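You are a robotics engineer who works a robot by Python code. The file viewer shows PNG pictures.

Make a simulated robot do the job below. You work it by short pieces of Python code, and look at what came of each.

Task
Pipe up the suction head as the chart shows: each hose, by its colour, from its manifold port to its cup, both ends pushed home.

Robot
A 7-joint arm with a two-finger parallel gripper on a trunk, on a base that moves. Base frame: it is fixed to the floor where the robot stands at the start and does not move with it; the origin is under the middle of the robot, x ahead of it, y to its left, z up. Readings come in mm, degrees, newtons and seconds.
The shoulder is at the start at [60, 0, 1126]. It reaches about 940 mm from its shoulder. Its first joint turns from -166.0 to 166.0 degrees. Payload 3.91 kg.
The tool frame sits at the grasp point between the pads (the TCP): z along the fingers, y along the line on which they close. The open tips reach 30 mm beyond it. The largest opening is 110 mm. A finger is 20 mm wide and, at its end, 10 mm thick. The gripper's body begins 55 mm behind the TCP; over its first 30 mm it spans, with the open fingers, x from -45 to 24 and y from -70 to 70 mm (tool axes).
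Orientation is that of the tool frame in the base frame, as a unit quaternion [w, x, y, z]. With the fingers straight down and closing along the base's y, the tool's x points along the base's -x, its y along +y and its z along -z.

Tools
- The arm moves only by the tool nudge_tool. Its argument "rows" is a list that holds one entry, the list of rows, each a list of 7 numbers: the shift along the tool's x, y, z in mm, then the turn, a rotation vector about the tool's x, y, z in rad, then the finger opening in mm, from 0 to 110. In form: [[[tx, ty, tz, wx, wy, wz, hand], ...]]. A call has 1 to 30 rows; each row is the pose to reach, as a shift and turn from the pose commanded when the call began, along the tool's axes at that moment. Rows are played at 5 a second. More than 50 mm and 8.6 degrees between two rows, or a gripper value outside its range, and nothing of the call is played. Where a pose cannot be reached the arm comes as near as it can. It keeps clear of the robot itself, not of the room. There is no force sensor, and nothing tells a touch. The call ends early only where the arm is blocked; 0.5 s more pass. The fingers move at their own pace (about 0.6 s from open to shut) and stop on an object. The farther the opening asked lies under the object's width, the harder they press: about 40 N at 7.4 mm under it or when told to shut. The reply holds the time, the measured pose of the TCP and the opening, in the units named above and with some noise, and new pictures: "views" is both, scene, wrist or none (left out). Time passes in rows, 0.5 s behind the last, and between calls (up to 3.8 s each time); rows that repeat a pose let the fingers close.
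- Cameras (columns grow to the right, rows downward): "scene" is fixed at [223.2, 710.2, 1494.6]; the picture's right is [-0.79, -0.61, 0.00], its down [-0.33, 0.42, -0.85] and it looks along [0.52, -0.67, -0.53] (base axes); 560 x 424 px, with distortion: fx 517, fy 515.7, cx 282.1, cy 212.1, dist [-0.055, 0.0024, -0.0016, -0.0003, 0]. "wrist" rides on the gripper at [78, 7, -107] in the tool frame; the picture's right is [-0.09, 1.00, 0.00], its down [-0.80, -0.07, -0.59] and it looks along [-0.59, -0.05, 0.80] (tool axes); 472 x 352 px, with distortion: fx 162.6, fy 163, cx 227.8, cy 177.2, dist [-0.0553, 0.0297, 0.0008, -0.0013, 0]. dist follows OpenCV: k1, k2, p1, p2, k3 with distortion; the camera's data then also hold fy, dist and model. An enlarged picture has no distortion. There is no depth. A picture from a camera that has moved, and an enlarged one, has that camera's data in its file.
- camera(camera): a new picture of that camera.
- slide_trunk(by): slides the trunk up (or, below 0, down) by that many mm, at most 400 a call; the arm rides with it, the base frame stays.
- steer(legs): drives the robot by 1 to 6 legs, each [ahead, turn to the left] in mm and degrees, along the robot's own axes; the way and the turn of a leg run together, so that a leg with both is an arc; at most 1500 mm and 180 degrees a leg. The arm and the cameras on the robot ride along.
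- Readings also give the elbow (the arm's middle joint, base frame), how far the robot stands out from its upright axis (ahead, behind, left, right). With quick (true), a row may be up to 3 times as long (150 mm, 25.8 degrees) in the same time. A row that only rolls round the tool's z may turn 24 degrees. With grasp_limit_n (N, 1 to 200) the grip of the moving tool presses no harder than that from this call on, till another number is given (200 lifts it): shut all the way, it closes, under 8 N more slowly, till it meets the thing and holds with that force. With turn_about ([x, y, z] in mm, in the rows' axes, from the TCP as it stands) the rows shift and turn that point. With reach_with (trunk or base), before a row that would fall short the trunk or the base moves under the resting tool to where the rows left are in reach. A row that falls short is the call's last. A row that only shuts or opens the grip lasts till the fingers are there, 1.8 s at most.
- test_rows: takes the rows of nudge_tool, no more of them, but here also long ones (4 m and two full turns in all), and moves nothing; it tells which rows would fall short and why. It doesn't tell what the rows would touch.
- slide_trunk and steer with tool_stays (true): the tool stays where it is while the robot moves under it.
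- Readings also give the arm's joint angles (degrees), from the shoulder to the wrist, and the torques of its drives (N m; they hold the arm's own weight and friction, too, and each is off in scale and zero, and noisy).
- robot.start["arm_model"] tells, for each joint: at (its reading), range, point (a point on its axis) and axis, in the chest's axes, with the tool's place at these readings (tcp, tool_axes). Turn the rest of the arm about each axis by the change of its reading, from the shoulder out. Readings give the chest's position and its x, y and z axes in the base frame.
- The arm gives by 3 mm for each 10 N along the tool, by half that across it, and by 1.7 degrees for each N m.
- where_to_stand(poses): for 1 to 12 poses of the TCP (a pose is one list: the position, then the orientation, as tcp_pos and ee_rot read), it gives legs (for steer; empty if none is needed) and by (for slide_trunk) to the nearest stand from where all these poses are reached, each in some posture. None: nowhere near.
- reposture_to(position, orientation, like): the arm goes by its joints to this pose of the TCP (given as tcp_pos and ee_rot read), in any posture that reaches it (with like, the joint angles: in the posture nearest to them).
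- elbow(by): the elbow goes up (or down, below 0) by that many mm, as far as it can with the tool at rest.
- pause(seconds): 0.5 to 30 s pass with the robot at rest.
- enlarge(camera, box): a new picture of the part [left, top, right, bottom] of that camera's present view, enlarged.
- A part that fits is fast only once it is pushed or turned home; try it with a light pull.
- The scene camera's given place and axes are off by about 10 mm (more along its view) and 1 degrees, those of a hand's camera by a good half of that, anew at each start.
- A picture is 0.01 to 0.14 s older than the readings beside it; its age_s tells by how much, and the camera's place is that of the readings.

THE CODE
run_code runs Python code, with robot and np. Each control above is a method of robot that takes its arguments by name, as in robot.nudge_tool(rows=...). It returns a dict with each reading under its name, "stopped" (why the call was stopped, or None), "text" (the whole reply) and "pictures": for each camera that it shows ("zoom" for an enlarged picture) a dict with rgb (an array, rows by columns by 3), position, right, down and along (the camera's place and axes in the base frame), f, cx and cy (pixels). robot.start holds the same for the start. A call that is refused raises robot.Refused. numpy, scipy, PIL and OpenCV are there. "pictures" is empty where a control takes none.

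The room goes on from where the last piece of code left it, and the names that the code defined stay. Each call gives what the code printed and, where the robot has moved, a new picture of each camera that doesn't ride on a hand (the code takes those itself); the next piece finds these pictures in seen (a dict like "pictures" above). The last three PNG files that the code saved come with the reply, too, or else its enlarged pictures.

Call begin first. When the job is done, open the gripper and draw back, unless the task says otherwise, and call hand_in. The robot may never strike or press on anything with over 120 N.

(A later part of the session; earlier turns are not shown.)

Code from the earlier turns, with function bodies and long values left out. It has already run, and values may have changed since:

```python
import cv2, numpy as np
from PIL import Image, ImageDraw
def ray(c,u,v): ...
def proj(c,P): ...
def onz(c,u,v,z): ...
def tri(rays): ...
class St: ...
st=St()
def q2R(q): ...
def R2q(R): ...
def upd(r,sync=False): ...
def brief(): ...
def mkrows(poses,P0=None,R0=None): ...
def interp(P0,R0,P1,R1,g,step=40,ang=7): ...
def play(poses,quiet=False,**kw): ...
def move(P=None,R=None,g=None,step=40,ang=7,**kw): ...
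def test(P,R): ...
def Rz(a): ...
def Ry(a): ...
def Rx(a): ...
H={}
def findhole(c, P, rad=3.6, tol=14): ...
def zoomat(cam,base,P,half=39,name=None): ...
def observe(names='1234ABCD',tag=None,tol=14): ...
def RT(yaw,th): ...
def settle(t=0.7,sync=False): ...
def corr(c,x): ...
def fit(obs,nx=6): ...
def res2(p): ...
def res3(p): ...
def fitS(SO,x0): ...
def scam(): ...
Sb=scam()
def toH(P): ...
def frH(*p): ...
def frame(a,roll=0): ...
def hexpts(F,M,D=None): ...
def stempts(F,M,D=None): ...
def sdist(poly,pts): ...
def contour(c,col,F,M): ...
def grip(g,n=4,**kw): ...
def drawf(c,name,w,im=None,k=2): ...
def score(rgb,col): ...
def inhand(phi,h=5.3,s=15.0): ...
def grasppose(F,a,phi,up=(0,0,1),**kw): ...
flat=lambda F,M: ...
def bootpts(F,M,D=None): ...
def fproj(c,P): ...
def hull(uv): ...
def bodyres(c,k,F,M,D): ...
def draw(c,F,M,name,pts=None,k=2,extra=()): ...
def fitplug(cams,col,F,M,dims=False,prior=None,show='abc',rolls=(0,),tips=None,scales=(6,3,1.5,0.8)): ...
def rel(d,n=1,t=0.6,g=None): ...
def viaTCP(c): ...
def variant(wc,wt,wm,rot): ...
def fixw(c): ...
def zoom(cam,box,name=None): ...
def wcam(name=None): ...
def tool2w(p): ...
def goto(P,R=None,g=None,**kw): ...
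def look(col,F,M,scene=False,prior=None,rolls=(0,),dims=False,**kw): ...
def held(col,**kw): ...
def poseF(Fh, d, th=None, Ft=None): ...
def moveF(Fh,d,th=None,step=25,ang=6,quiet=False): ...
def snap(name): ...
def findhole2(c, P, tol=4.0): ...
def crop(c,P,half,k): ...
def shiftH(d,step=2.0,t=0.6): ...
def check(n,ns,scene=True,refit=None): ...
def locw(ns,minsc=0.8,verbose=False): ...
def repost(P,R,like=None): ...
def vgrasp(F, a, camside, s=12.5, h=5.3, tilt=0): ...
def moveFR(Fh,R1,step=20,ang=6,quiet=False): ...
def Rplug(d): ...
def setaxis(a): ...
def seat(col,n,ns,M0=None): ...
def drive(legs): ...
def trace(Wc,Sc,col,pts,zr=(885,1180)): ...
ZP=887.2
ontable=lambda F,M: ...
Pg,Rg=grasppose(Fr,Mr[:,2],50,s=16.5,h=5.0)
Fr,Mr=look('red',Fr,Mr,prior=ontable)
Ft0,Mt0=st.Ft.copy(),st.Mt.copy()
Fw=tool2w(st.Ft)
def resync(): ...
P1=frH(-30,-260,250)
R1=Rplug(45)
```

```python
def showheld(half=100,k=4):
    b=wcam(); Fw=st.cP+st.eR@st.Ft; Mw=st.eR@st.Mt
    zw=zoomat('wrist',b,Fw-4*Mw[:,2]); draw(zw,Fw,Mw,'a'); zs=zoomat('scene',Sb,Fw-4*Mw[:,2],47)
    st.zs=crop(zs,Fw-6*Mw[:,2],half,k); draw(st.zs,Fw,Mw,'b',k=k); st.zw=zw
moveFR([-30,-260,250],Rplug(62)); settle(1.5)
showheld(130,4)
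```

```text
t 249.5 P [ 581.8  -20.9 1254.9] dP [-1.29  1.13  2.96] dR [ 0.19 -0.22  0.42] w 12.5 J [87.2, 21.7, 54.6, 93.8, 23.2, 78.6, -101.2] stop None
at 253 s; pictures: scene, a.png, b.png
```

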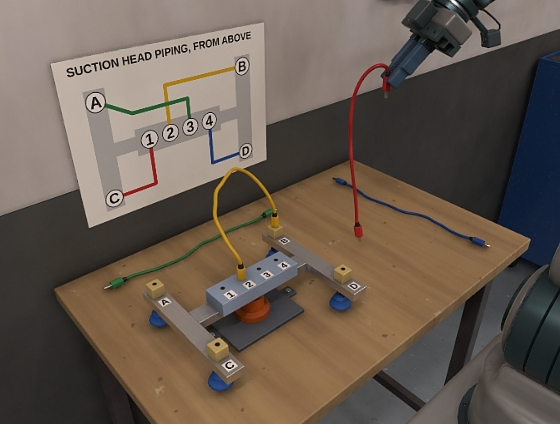

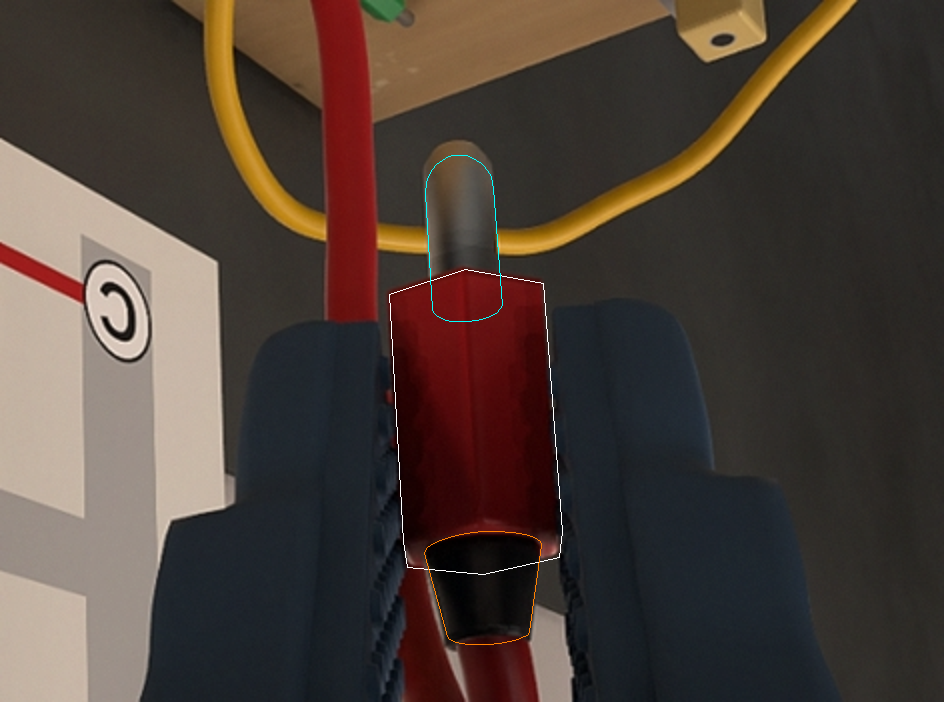

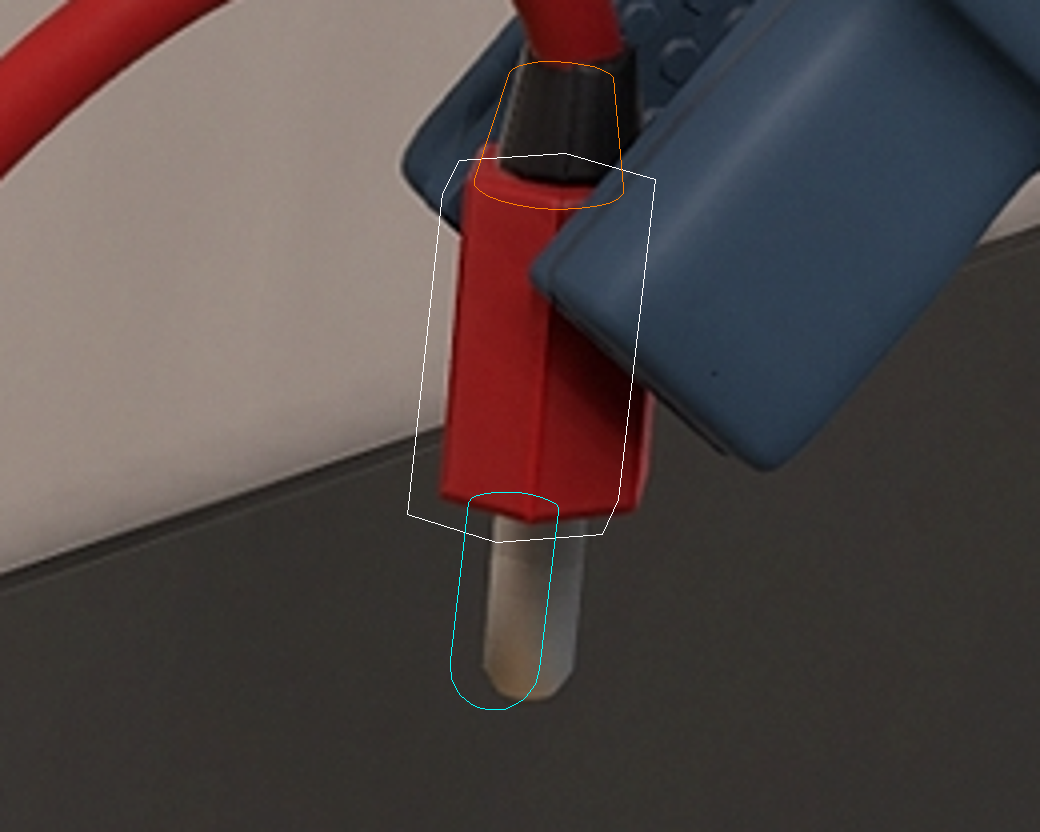

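```python
def setphi(phi):
    p=np.radians(phi); setaxis([np.cos(p),0,np.sin(p)])
def overlay(zs,off,name='b',k=4):
    P=st.cP+off; R=st.eR; im=draw(zs,P+R@st.Ft,R@st.Mt,None,k=k); d=ImageDraw.Draw(im)
    for y in (st.w/2+0.6,-st.w/2-0.6):
        pts=np.array([[10,y,0],[10,y,30],[-10,y,30],[-10,y,0]])
        d.line([tuple((p+.5)*k-.5) for p in fproj(zs,P+pts@R.T)],fill=(255,255,0))
    im.save(name+'.png')
setphi(48.2); st.Ft=np.array([5.5,0,40.1])
zs=st.zs; Fw=st.cP+st.eR@st.Ft; s=zs['f']/((Fw-zs['position'])@zs['along'])*4
off=zs['right']*27/s+zs['down']*(-17)/s; print(off,s)
overlay(zs,off)
```

```text
[-1.05 -1.6   0.96] 14.888347272790758
at 253 s; pictures: b.png
```

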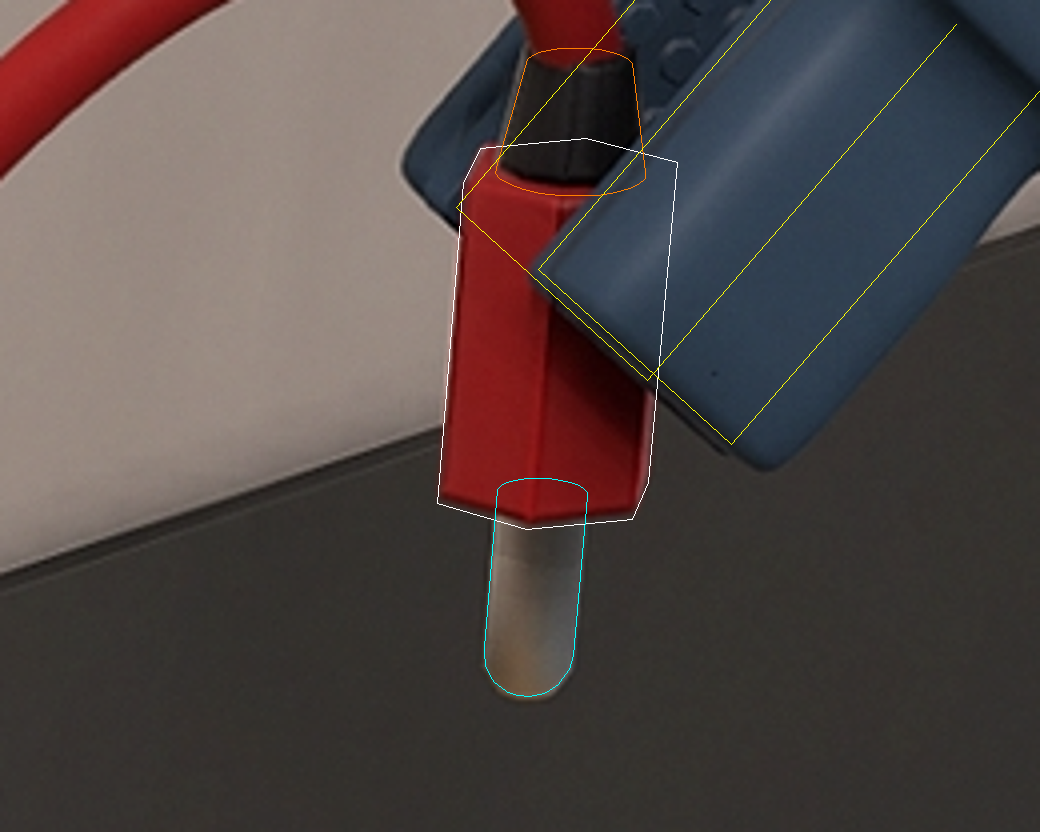

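```python
st.Ft=np.array([5.85,0,39.4])
def testF(seq):
    return robot.test_rows(rows=[mkrows([(frH(F)-R@st.Ft,R,st.g) for F,R in seq])])['text']
seq=[([0,-260,250],Rplug(0)),([0,-240,250],Rplug(-50)),([-10,-190,230],Rplug(-100)),([-20,-130,150],Rplug(-100)),([-10,0,80],Rplug(-100)),([0,54,19],Rplug(-100))]
print(testF(seq))
for F_,R_ in seq[:3]: moveFR(F_,R_)
settle(1.5); print(toH(st.r['elbow']))
```

```text
every row is in reach
t 260.7 P [ 604.2   -5.2 1253.4] dP [-0.41  0.99  2.1 ] dR [-0.05 -0.2  -0.04] w 12.5 J [94.5, -7.9, 53.7, 117.5, 49.5, 42.8, -69.1] stop None
t 263.3 P [ 618.6   28.8 1252.6] dP [-0.2   0.18  1.3 ] dR [ 0.21 -0.13  0.26] w 12.5 J [112.4, -44.4, 66.6, 117.8, 47.6, 43.8, -11.0] stop None
t 265.8 P [ 635.    84.3 1233.9] dP [-1.23  3.14  2.6 ] dR [ 0.13 -0.24  0.2 ] w 12.5 J [125.0, -69.8, 67.9, 100.6, 35.3, 77.1, 46.2] stop None
[-214.46  212.52  305.27]
at 268 s; pictures: scene
```

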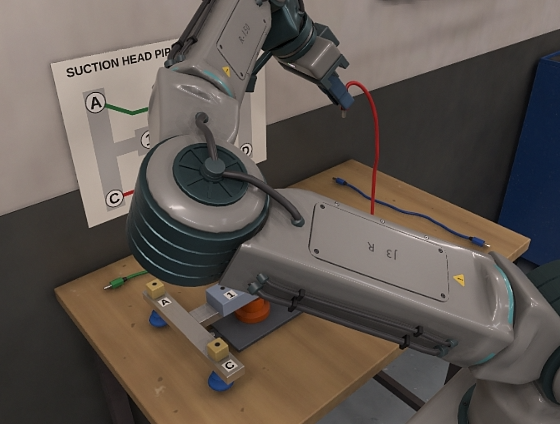

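```python
moveFR([-60,-320,300],Rplug(-70))
R1=Rplug(-70); P1=frH(-60,-320,300)-R1@st.Ft
try:
    repost(P1,R1,like=[10,5,0,100,-40,50,100])
except robot.Refused as e: print('refused',e)
settle(2)
```

```text
t 274.3 P [ 551.5  -36.2 1302.3] dP [-1.27  0.75  1.  ] dR [ 0.32 -0.21  0.25] w 12.5 J [121.2, -42.7, 62.8, 111.1, 32.8, 50.0, 6.7] stop None
t 280.4 P [ 551.7  -36.6 1301.4] dP [-1.07  0.35  0.1 ] dR [ 0.21  0.11 -0.05] w 12.5 J [0.9, -6.4, -16.9, 110.9, -42.5, 54.9, 71.1] stop None
[218.3, 252.5, 1506.3]
at 283 s; pictures: scene
```

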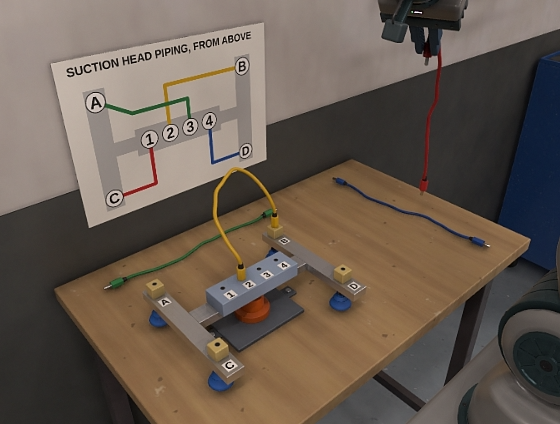

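```python
moveFR([-10,-190,240],Rplug(-100)); settle(1.5); snap('a')
moveFR([-15,-150,150],Rplug(-100),step=12); settle(0.7); snap('b')
moveFR([-15,-60,105],Rplug(-100),step=12); settle(0.5); print(toH(st.r['elbow']))
```

```text
t 289.3 P [ 636.1   82.4 1240.5] dP [-0.13  1.24 -0.8 ] dR [-0.14 -0.12  0.16] w 12.5 J [-8.6, 12.7, -6.7, 99.3, -39.9, 81.4, 113.4] stop None
t 294.3 P [ 637.4  121.7 1149.6] dP [-0.97  0.28 -1.7 ] dR [-0.11 -0.09  0.25] w 12.5 J [-14.6, 17.8, -8.1, 108.0, -39.4, 73.2, 125.1] stop None
t 297.6 P [ 654.4  209.4 1107.1] dP [ 0.14 -0.6   0.8 ] dR [-0.2  -0.15  0.28] w 12.5 J [-22.2, 24.0, -4.5, 106.6, -35.8, 75.2, 135.5] stop None
[-264.74   11.38  491.27]
at 298 s; pictures: scene, a.png, b.png
```

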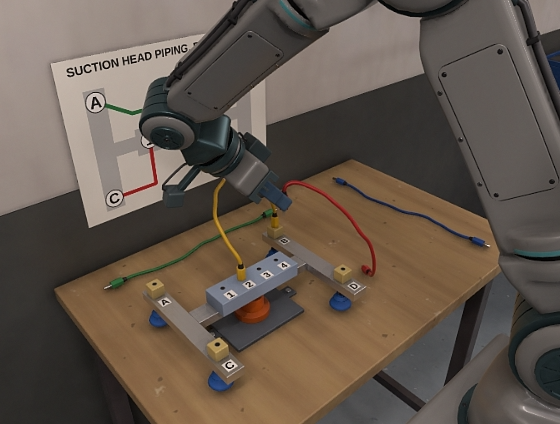

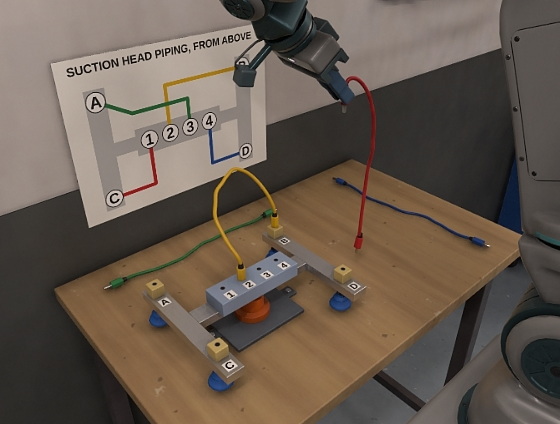

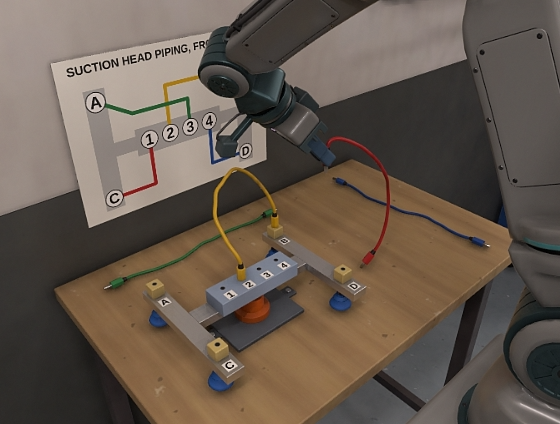

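```python
moveFR([-10,30,70],Rplug(-100),step=12)
moveFR([0,54,45],Rplug(-100),step=10); settle(0.7)
fx=locw('134ACD'); st.cP=st.cP+st.off
moveFR([0,54,20],Rplug(-100),step=8); settle(0.7)
check('1','134BD'); W=wcam('c')
```

```text
t 300.6 P [ 674.3  297.6 1070.7] dP [-0.77 -0.11 -0.6 ] dR [-0.11 -0.09  0.25] w 12.5 J [-29.1, 31.9, -1.8, 99.7, -31.7, 78.8, 142.6] stop None
t 302.2 P [ 690.2  320.4 1046. ] dP [ 1.05  0.84 -0.3 ] dR [-0.23 -0.18  0.2 ] w 12.5 J [-30.6, 36.8, -1.5, 95.8, -30.9, 78.8, 144.4] stop None
  holes CD hand off [ 0.48  0.84 -0.83] rot [ 0.08 -0.02  0.08] res max 0.0
t 304.3 P [ 688.2  318.4 1021.6] dP [-0.95 -1.16  0.3 ] dR [-0.11 -0.09  0.25] w 12.5 J [-30.8, 38.9, -1.8, 96.7, -31.1, 76.2, 145.8] stop None
Traceback (most recent call last):
  File "code67", line 6, in <module>
    check('1','134BD'); W=wcam('c')
    ~~~~~^^^^^^^^^^^^^
  File "code36", line 6, in check
    fx=locw(ns); b=wcam(); zw=fx(zoomat('wrist',b,H[n]+[0,0,14]))
  File "code38", line 18, in locw
    s=least_squares(lambda x:np.r_[np.concatenate([fproj(ap(z,x),H[n][None])[0]-uv for n,z,uv in ob])/0.5,x/sg],np.zeros(6))
  File "code38", line 18, in <lambda>
    s=least_squares(lambda x:np.r_[np.concatenate([fproj(ap(z,x),H[n][None])[0]-uv for n,z,uv in ob])/0.5,x/sg],np.zeros(6))
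                                   ~~~~~~~~~~~~~~^^^^^^^^^^^^^^^^^^^^^^^^^^^^^^^^^^^^^^^^^^^^^^^^^^^^
ValueError: need at least one array to concatenate
at 305 s; pictures: scene, 672_zoom.png, 673_zoom.png, 674_zoom.png
```

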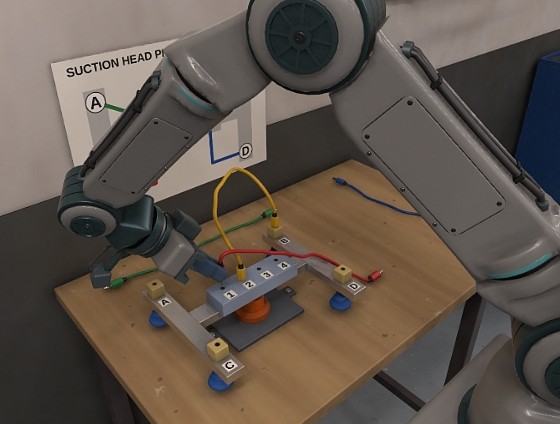

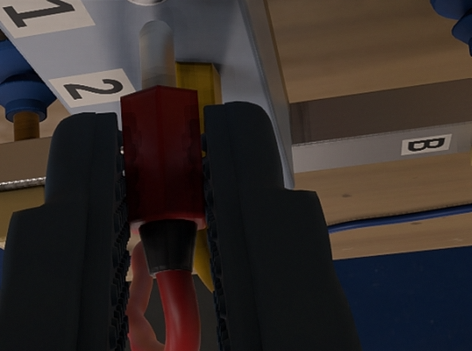

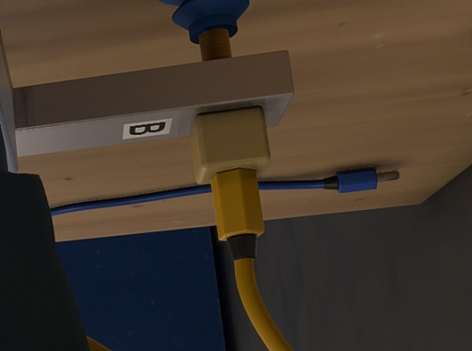

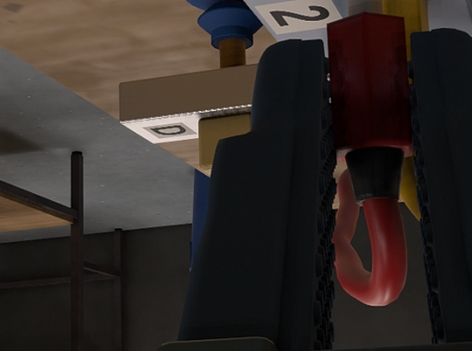

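```python
W=wcam('c'); zw=zoomat('wrist',W,H['1']+[0,0,8]); Fw=st.cP+st.eR@st.Ft; Mw=st.eR@st.Mt
draw(zw,Fw,Mw,'a',extra=[H['1']])
zs=zoomat('scene',Sb,H['1']+[0,0,10],47); draw(crop(zs,H['1']+[0,0,14],100,4),Fw,Mw,'b',k=4,extra=[H['1']])
```

```text
at 305 s; pictures: c.png, a.png, b.png
```

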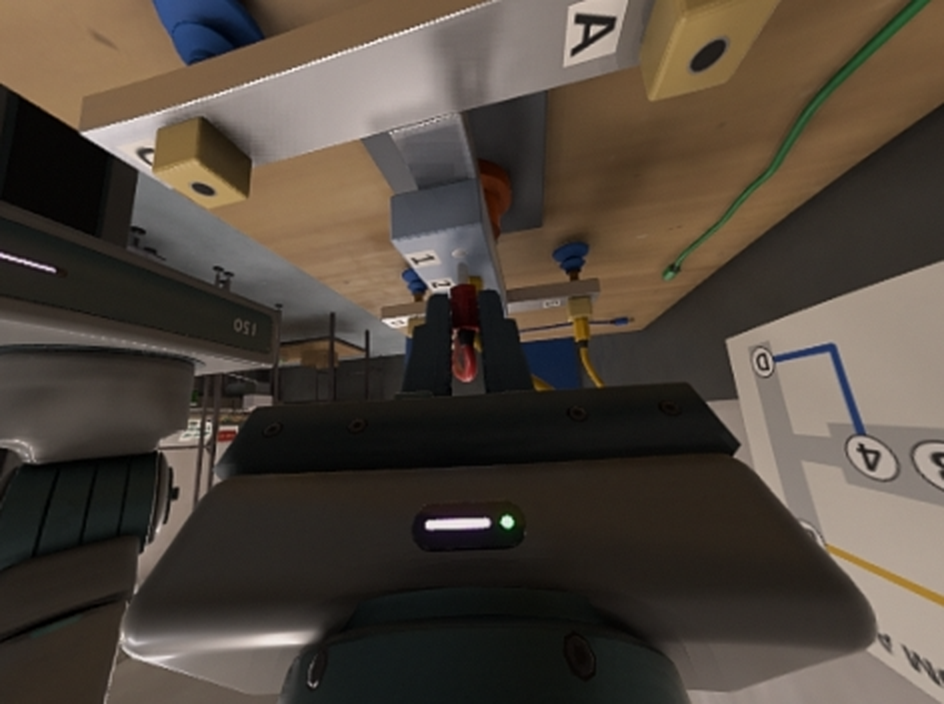

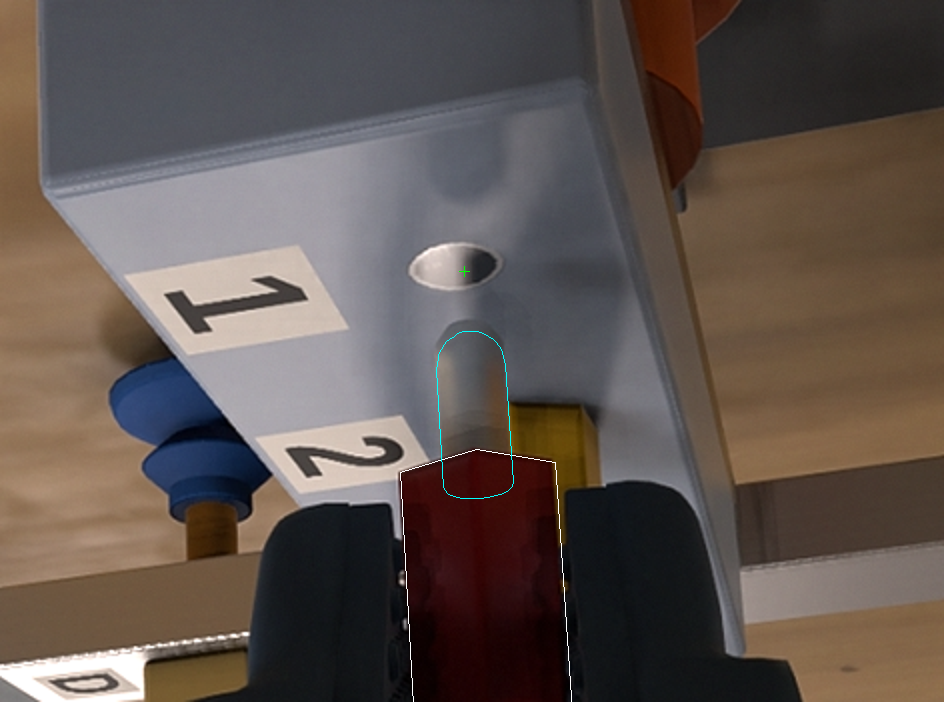

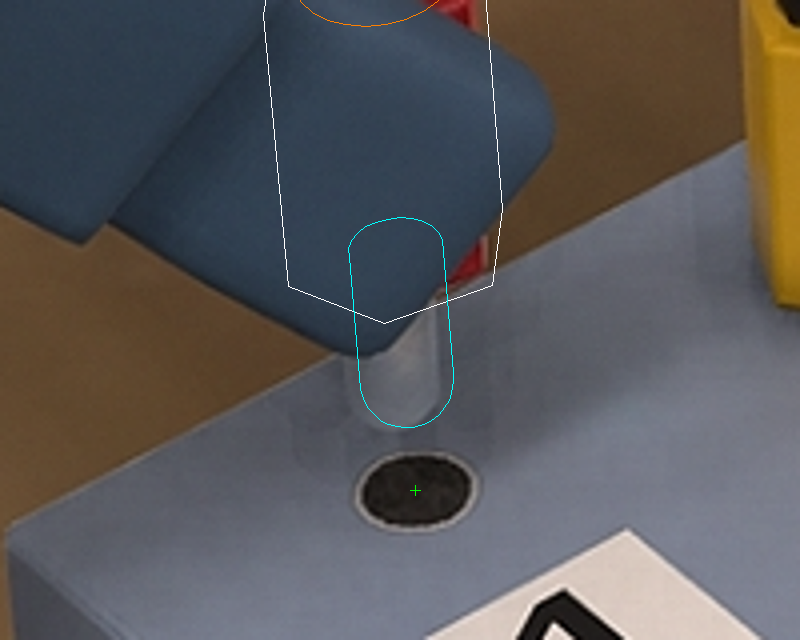

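```python
check('1','AC',scene=False)
shiftH([-0.7,-0.6,-3.5]); check('1','AC')
```

```text
holes AC hand off [ 0.75 -0.04  0.44] rot [0.   0.   0.01] res max 0.0
F rel [ 0.82 -0.12 20.48] tip rel [ 0.81 -0.14  6.48] axis [-0. -0. -1.] dP [-0.62 -1.39  0.5 ] w 12.5 tq [-0.79, -20.51, -0.59, -5.73, -0.52, 0.42, 0.01]
  holes AC hand off [ 0.73 -0.12  1.09] rot [0.02 0.08 0.09] res max 0.0
F rel [ 0.14 -0.83 17.65] tip rel [ 0.15 -0.87  3.65] axis [ 0. -0. -1.] dP [-0.76 -0.03  0.4 ] w 12.5 tq [-0.69, -20.44, -0.37, -5.64, -0.56, 0.43, 0.02]
at 307 s; pictures: scene, a.png, b.png
```

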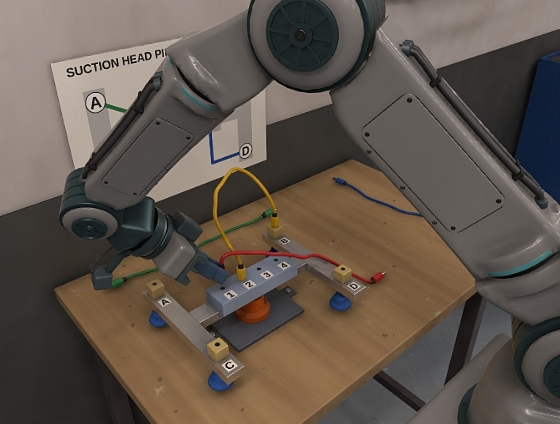

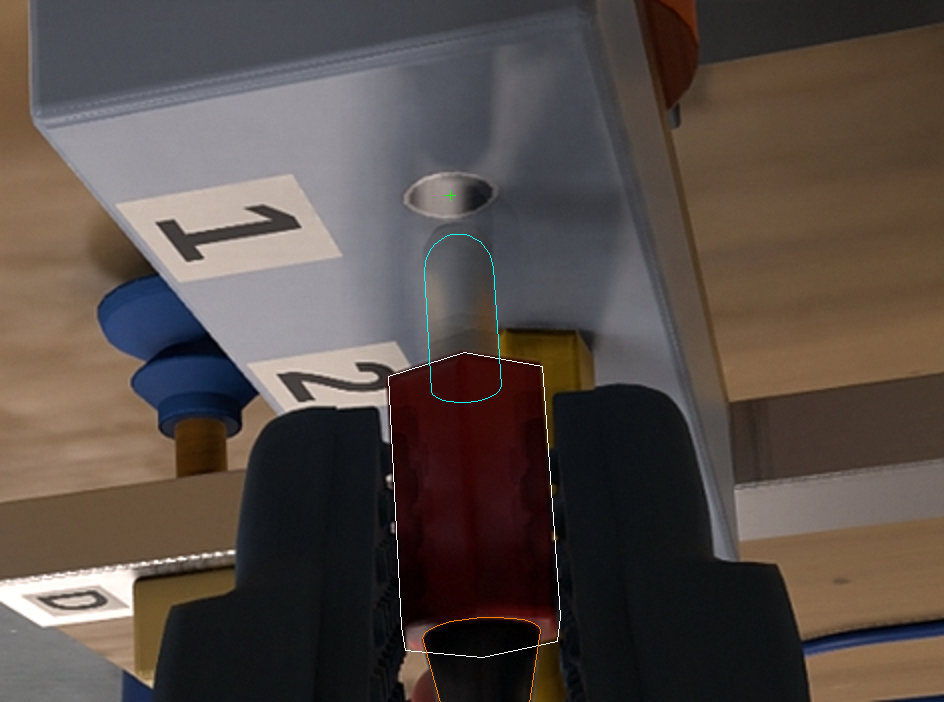

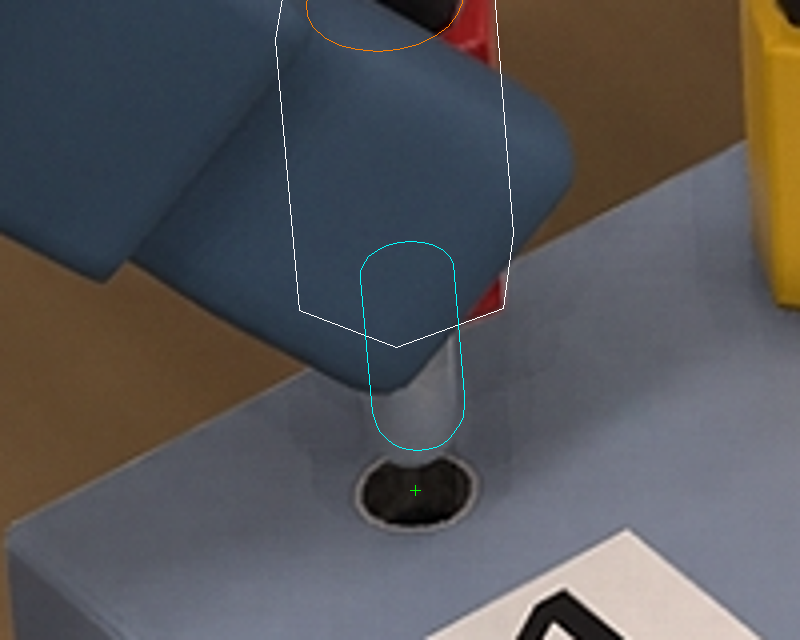

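```python
dv=np.array([np.cos(np.radians(-100)),np.sin(np.radians(-100)),0])
shiftH([0,0,-8]); check('1','AC',scene=False)
shiftH(np.array([0,0,-5])+0.3*dv); check('1','AC',scene=False)
shiftH(np.array([0,0,-4])+0.6*dv); check('1','AC')
```

```text
holes AC hand off [ 0.49 -0.1   1.53] rot [0.02 0.07 0.07] res max 0.0
F rel [-0.09 -0.91 10.15] tip rel [-0.08 -0.98 -3.85] axis [ 0.   -0.01 -1.  ] dP [-0.47 -1.1   1.  ] w 12.5 tq [-0.94, -19.25, -0.04, -5.22, -0.19, 0.05, 0.02]
  holes AC hand off [0.44 0.32 2.4 ] rot [0.03 0.08 0.08] res max 0.0
F rel [-0.1  -0.88  6.08] tip rel [-0.07 -1.   -7.92] axis [ 0.   -0.01 -1.  ] dP [-1.17 -0.02  1.9 ] w 12.4 tq [-0.66, -17.98, -0.14, -4.13, 0.09, -0.01, -0.01]
  holes AC hand off [0.67 0.83 4.61] rot [ 0.03 -0.   -0.01] res max 0.0
F rel [-0.06 -0.98  4.31] tip rel [-0.05 -1.11 -9.69] axis [ 0.   -0.01 -1.  ] dP [ 0.19 -0.22  5.  ] w 12.4 tq [0.14, -15.56, -0.29, -3.39, 0.19, -0.63, 0.03]
at 311 s; pictures: scene, a.png, b.png
```

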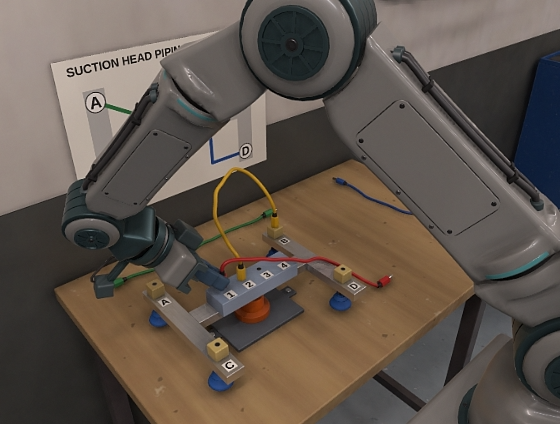

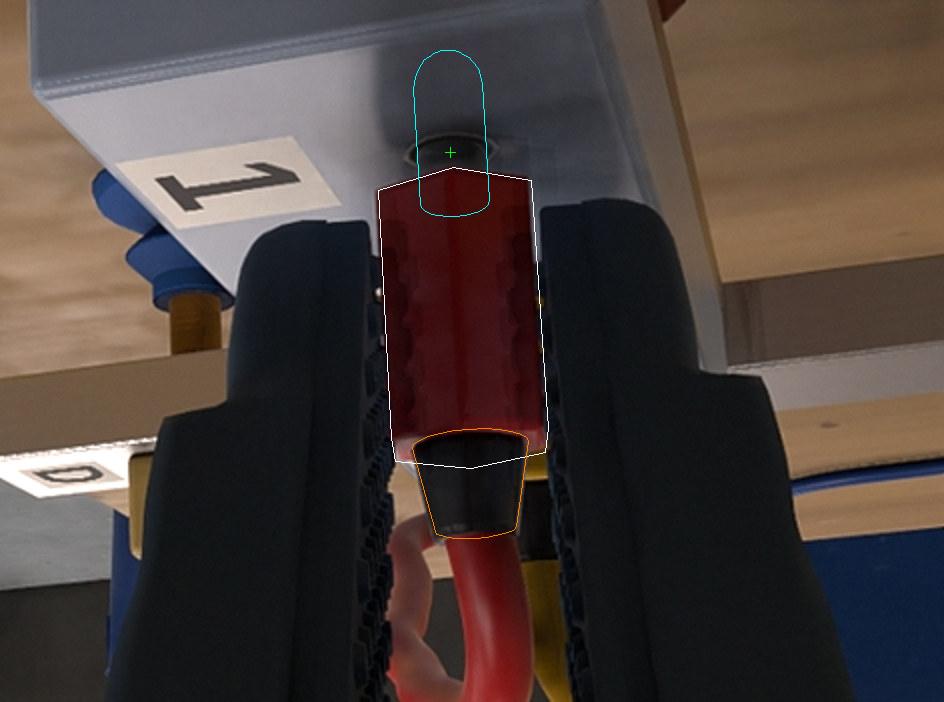

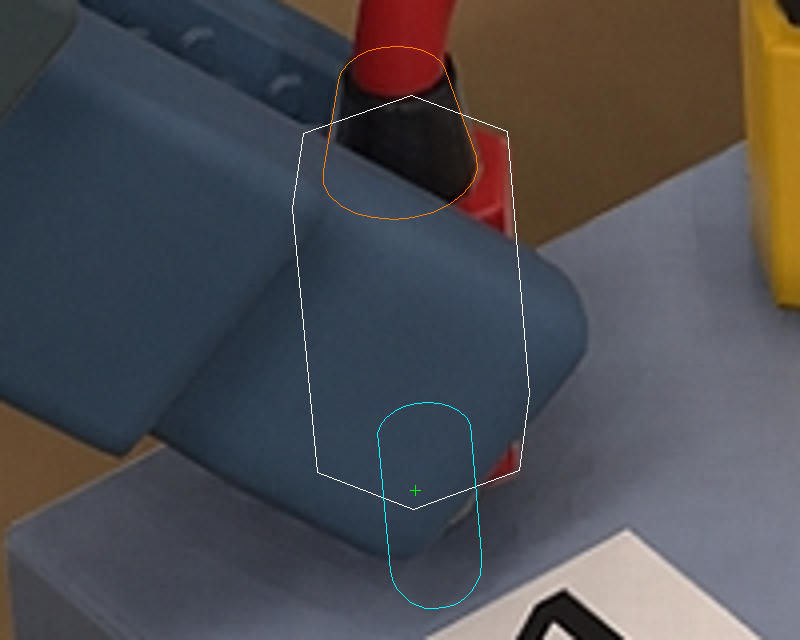

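```python
shiftH(np.array([0,0,-2.5])+0.5*dv); check('1','AC',scene=False)
shiftH(np.array([0,0,-2.5])); check('1','AC',scene=False)
shiftH(np.array([0,0,-1.5])); check('1','AC',scene=False)
shiftH(np.array([0,0,-1.0])); check('1','AC')
```

```text
holes AC hand off [0.73 1.32 4.99] rot [0.05 0.1  0.08] res max 0.0
F rel [-0.06 -0.99  2.19] tip rel [ -0.05  -1.12 -11.81] axis [ 0.   -0.01 -1.  ] dP [0.89 0.28 5.8 ] w 12.4 tq [0.23, -16.15, -0.37, -3.5, 0.07, -0.46, 0.05]
  holes AC hand off [0.76 1.39 5.27] rot [0.04 0.05 0.04] res max 0.0
F rel [-0.05 -0.96 -0.  ] tip rel [ -0.04  -1.11 -14.  ] axis [ 0.   -0.01 -1.  ] dP [-0.64  0.31  5.5 ] w 12.4 tq [0.24, -15.53, -0.37, -3.21, 0.2, -0.54, 0.01]
  holes AC hand off [0.62 1.43 6.69] rot [0.05 0.05 0.03] res max 0.0
F rel [-0.09 -0.99 -0.05] tip rel [ -0.05  -1.16 -14.05] axis [ 0.   -0.01 -1.  ] dP [-0.76  0.39  7.  ] w 12.5 tq [0.61, -13.39, -0.33, -1.8, 0.71, -0.75, 0.03]
  holes AC hand off [0.6  1.51 7.61] rot [0.05 0.05 0.03] res max 0.0
F rel [-0.1  -0.97 -0.09] tip rel [ -0.06  -1.16 -14.09] axis [ 0.   -0.01 -1.  ] dP [-0.77  0.49  7.9 ] w 12.4 tq [0.75, -12.3, -0.17, -1.24, 0.98, -0.99, 0.05]
at 316 s; pictures: scene, a.png, b.png
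```

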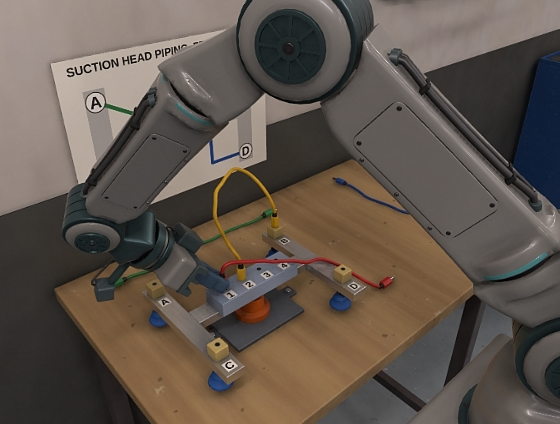

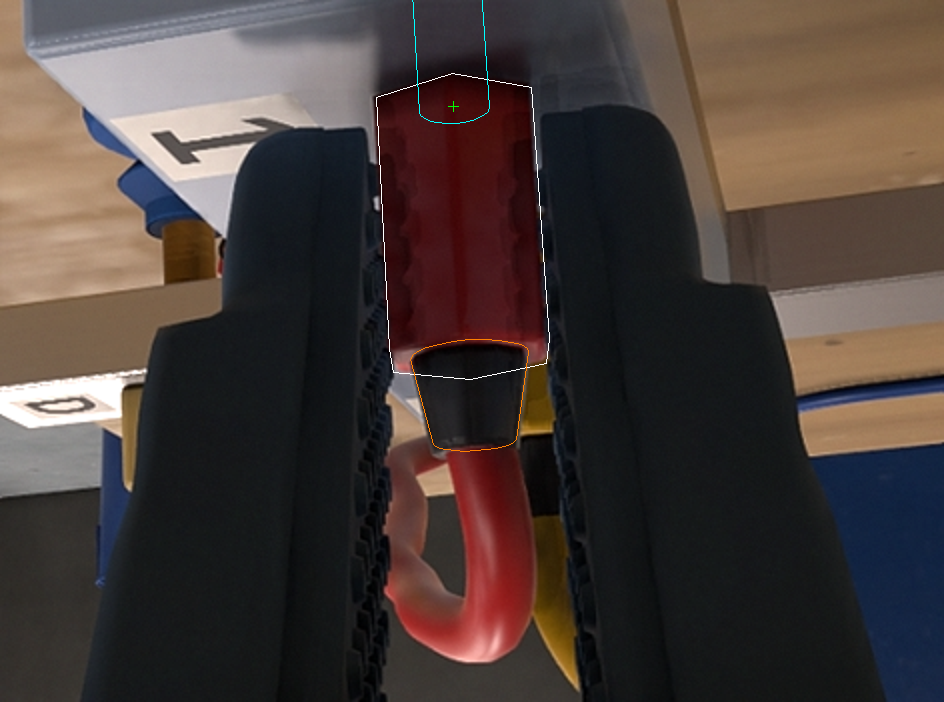

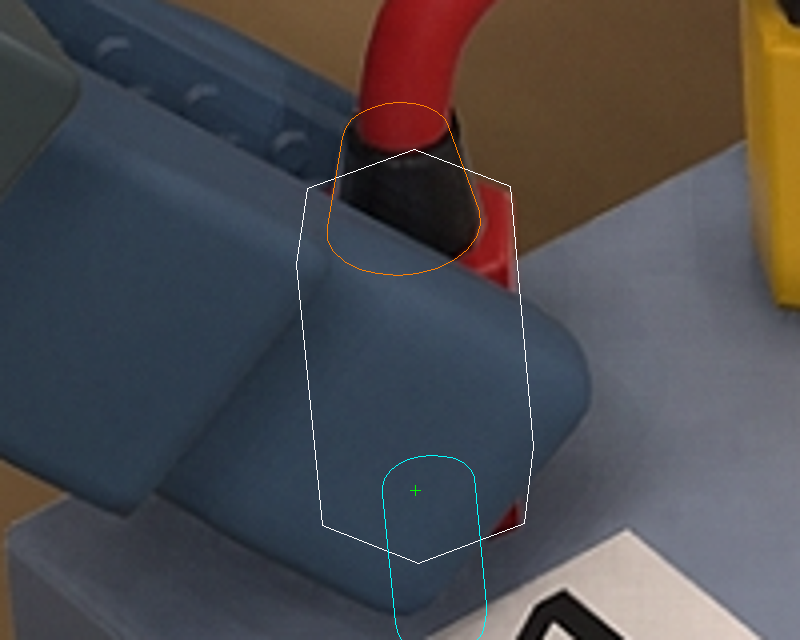

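```python
shiftH(np.array([0,0,6.9+2.5])-1.5*dv); check('1','AC',scene=False)
shiftH([0,0,-2.5]); 
grip(25,4); move(st.cP-st.cR[:,2]*25+[0,0,4],step=10); settle(0.5)
seat('red','1','AC')
zs=zoomat('scene',Sb,H['1']+[0,0,10],47,'b')
move(st.cP-st.cR[:,2]*30+[0,0,90],step=25); settle(0.5)
```

```text
holes AC hand off [ 0.54 -0.28 -1.32] rot [0.01 0.1  0.09] res max 0.0
F rel [-0.01 -0.81  0.08] tip rel [ -0.02  -0.82 -13.92] axis [-0. -0. -1.] dP [-0.77 -1.35 -1.2 ] w 12.5 tq [-0.5, -23.6, -0.91, -6.96, -1.24, 1.09, 0.02]
t 320.6 P [ 687.5  318.3 1001.3] dP [-0.89 -0.89  1.1 ] dR [-0.28 -0.03  0.32] w 24.6 J [-29.8, 40.9, -0.4, 97.2, -32.1, 74.4, 147.7] stop None
t 321.6 P [ 692.1  334.4 1023.8] dP [-2.04 -0.43  0.96] dR [-0.28 -0.03  0.32] w 24.6 J [-30.9, 39.9, -0.1, 94.3, -31.0, 78.3, 146.6] stop None
  holes AC hand off [ 0.6  -0.02  0.81] rot [0.01 0.06 0.06] res max 0.0
fit cost 201.8 med 0.6 F [681.64 298.95 968.42] H [ 0.04 53.95  0.39] axis [ 0.01  0.01 -1.  ] corner [-0.67  0.75  0.  ] {}
gap 1 0.3887543361832968
t 323.5 P [ 700.   352.  1136.6] dP [-1.03 -1.6   1.4 ] dR [-0.2  -0.03  0.14] w 24.6 J [-32.6, 32.8, -0.5, 86.1, -29.4, 91.9, 139.7] stop None
at 324 s; pictures: scene, a.png, b.png
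```

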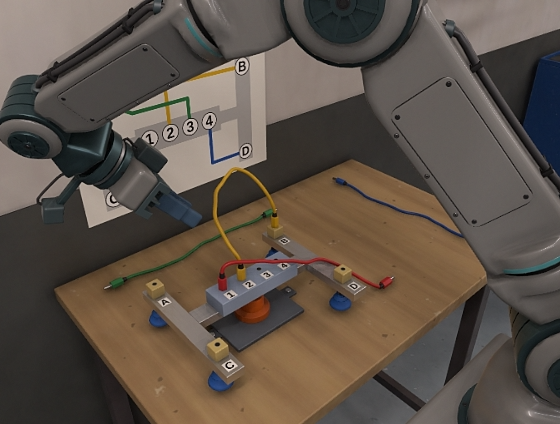

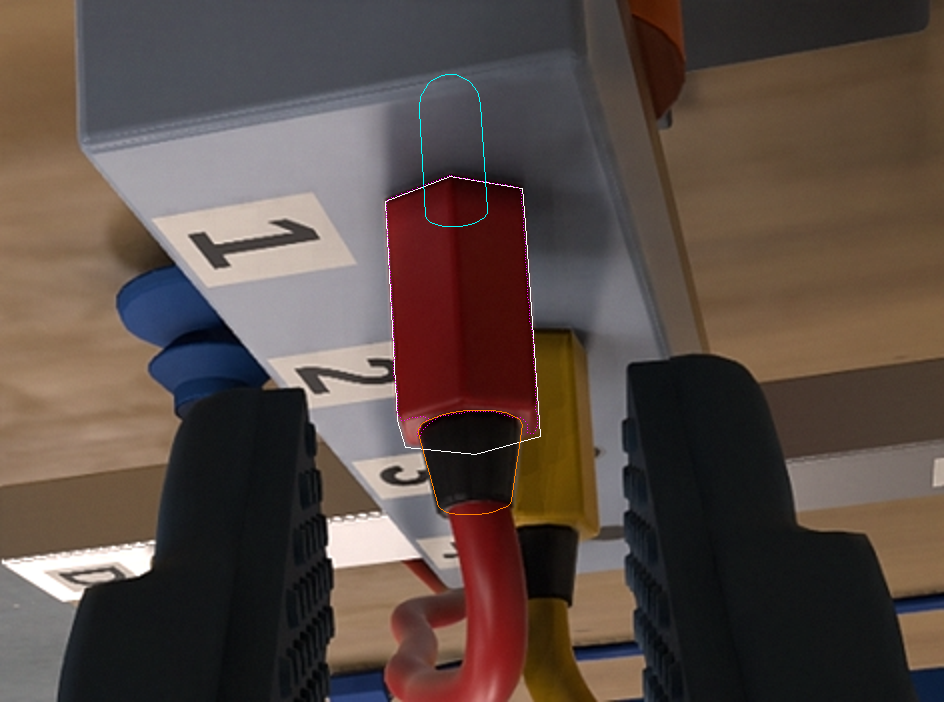

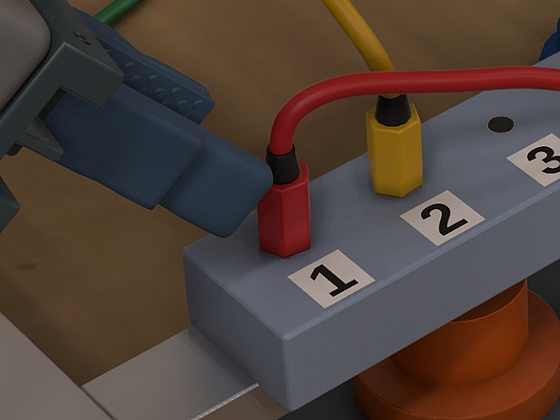

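```python
Pf=onz(Sb,386,282,888); print(toH(Pf))
move(frH(-60,0,220),RT(-100,10))
move(Pf+[0,0,190],RT(-100,0)); settle(0.5)
W=wcam('c')
za=zoomat('scene',Sb,Pf,47,'b'); zb=zoomat('wrist',W,Pf,39,'a')
```

```text
[-101.99 -227.19  -80.03]
t 325.5 P [ 613.6  256.3 1188.5] dP [ 0.59 -0.15  0.47] dR [0.14 0.02 0.14] w 24.6 J [-14.9, 3.2, -1.6, 111.5, -10.3, 68.0, 107.7] stop None
t 327.4 P [ 530.9   39.4 1077.7] dP [-0.67 -0.84 -0.3 ] dR [ 0.06 -0.25  0.02] w 24.6 J [9.6, 9.5, -18.9, 124.1, 4.5, 46.8, 58.9] stop None
at 328 s; pictures: scene, c.png, b.png, a.png
```

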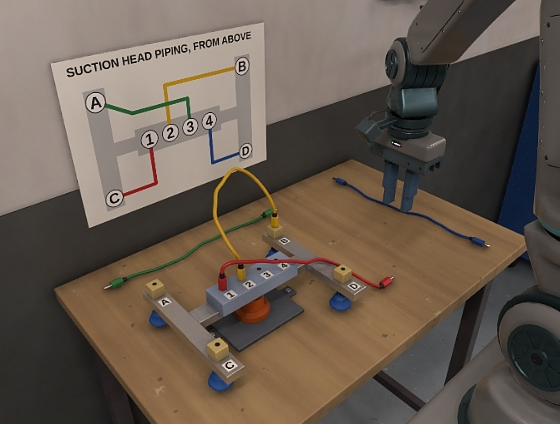

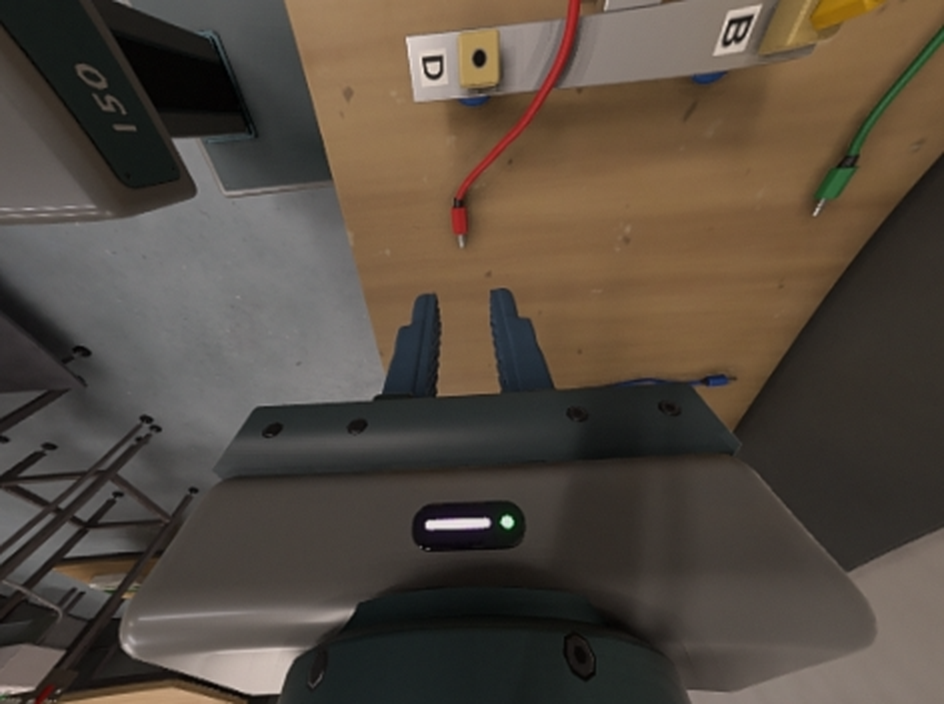

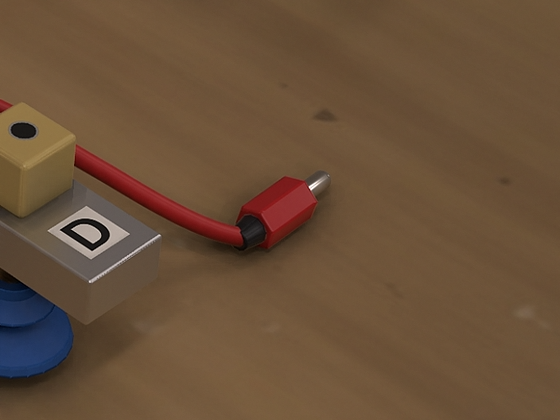

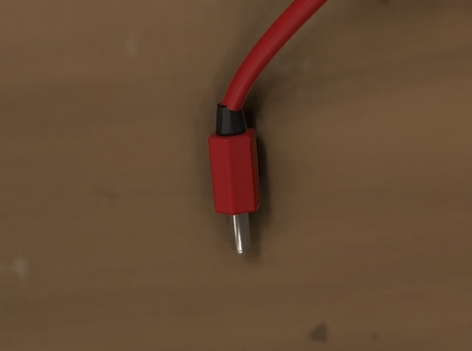

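```python
T,e1=tri([ray(za,326,178),ray(zb,240,253)]); B_,e2=tri([ray(za,243,240),ray(zb,229,107)]); print(toH(T),e1,toH(B_),e2)
a=(T-B_)/np.linalg.norm(T-B_)
Fr,Mr=fitplug([zb,za],'red',T-14*a,frame(a,0),rolls=(0,20,40))
Pg,Rg=vgrasp(Fr,Mr[:,2]*[1,1,0],-1,s=13)
goto(Pg+[0,0,25],Rg,g=28,step=25)
Fr,Mr=look('red',Fr,Mr,scene=True,rolls=(0,20,40))
```

```text
[-102.12 -249.7   -80.09] [0.2, 0.2] [-103.08 -207.54  -80.57] [1.0, 1.0]
fit cost 218.3 med 0.4 F [530.08  32.17 888.37] H [-102.04 -235.4   -79.66] axis [-0.16 -0.99  0.03] corner [ 0.93 -0.14  0.33] {}
t 330.1 P [531.6  44.8 937.5] dP [-0.52 -0.21 -0.57] dR [-0.01 -0.16 -0.36] w 28.4 J [15.0, 26.9, -13.0, 130.5, 14.9, 23.9, 49.4] stop None
fit cost 292.9 med 0.34 F [530.55  30.96 887.24] H [-101.35 -236.51  -80.79] axis [-0.16 -0.99  0.03] corner [ 0.75 -0.1   0.65] {}
 in tool [-14.21   0.69  50.81] axis [-1.    0.01 -0.03] phi -178.2
at 330 s; pictures: scene, a.png, b.png
```

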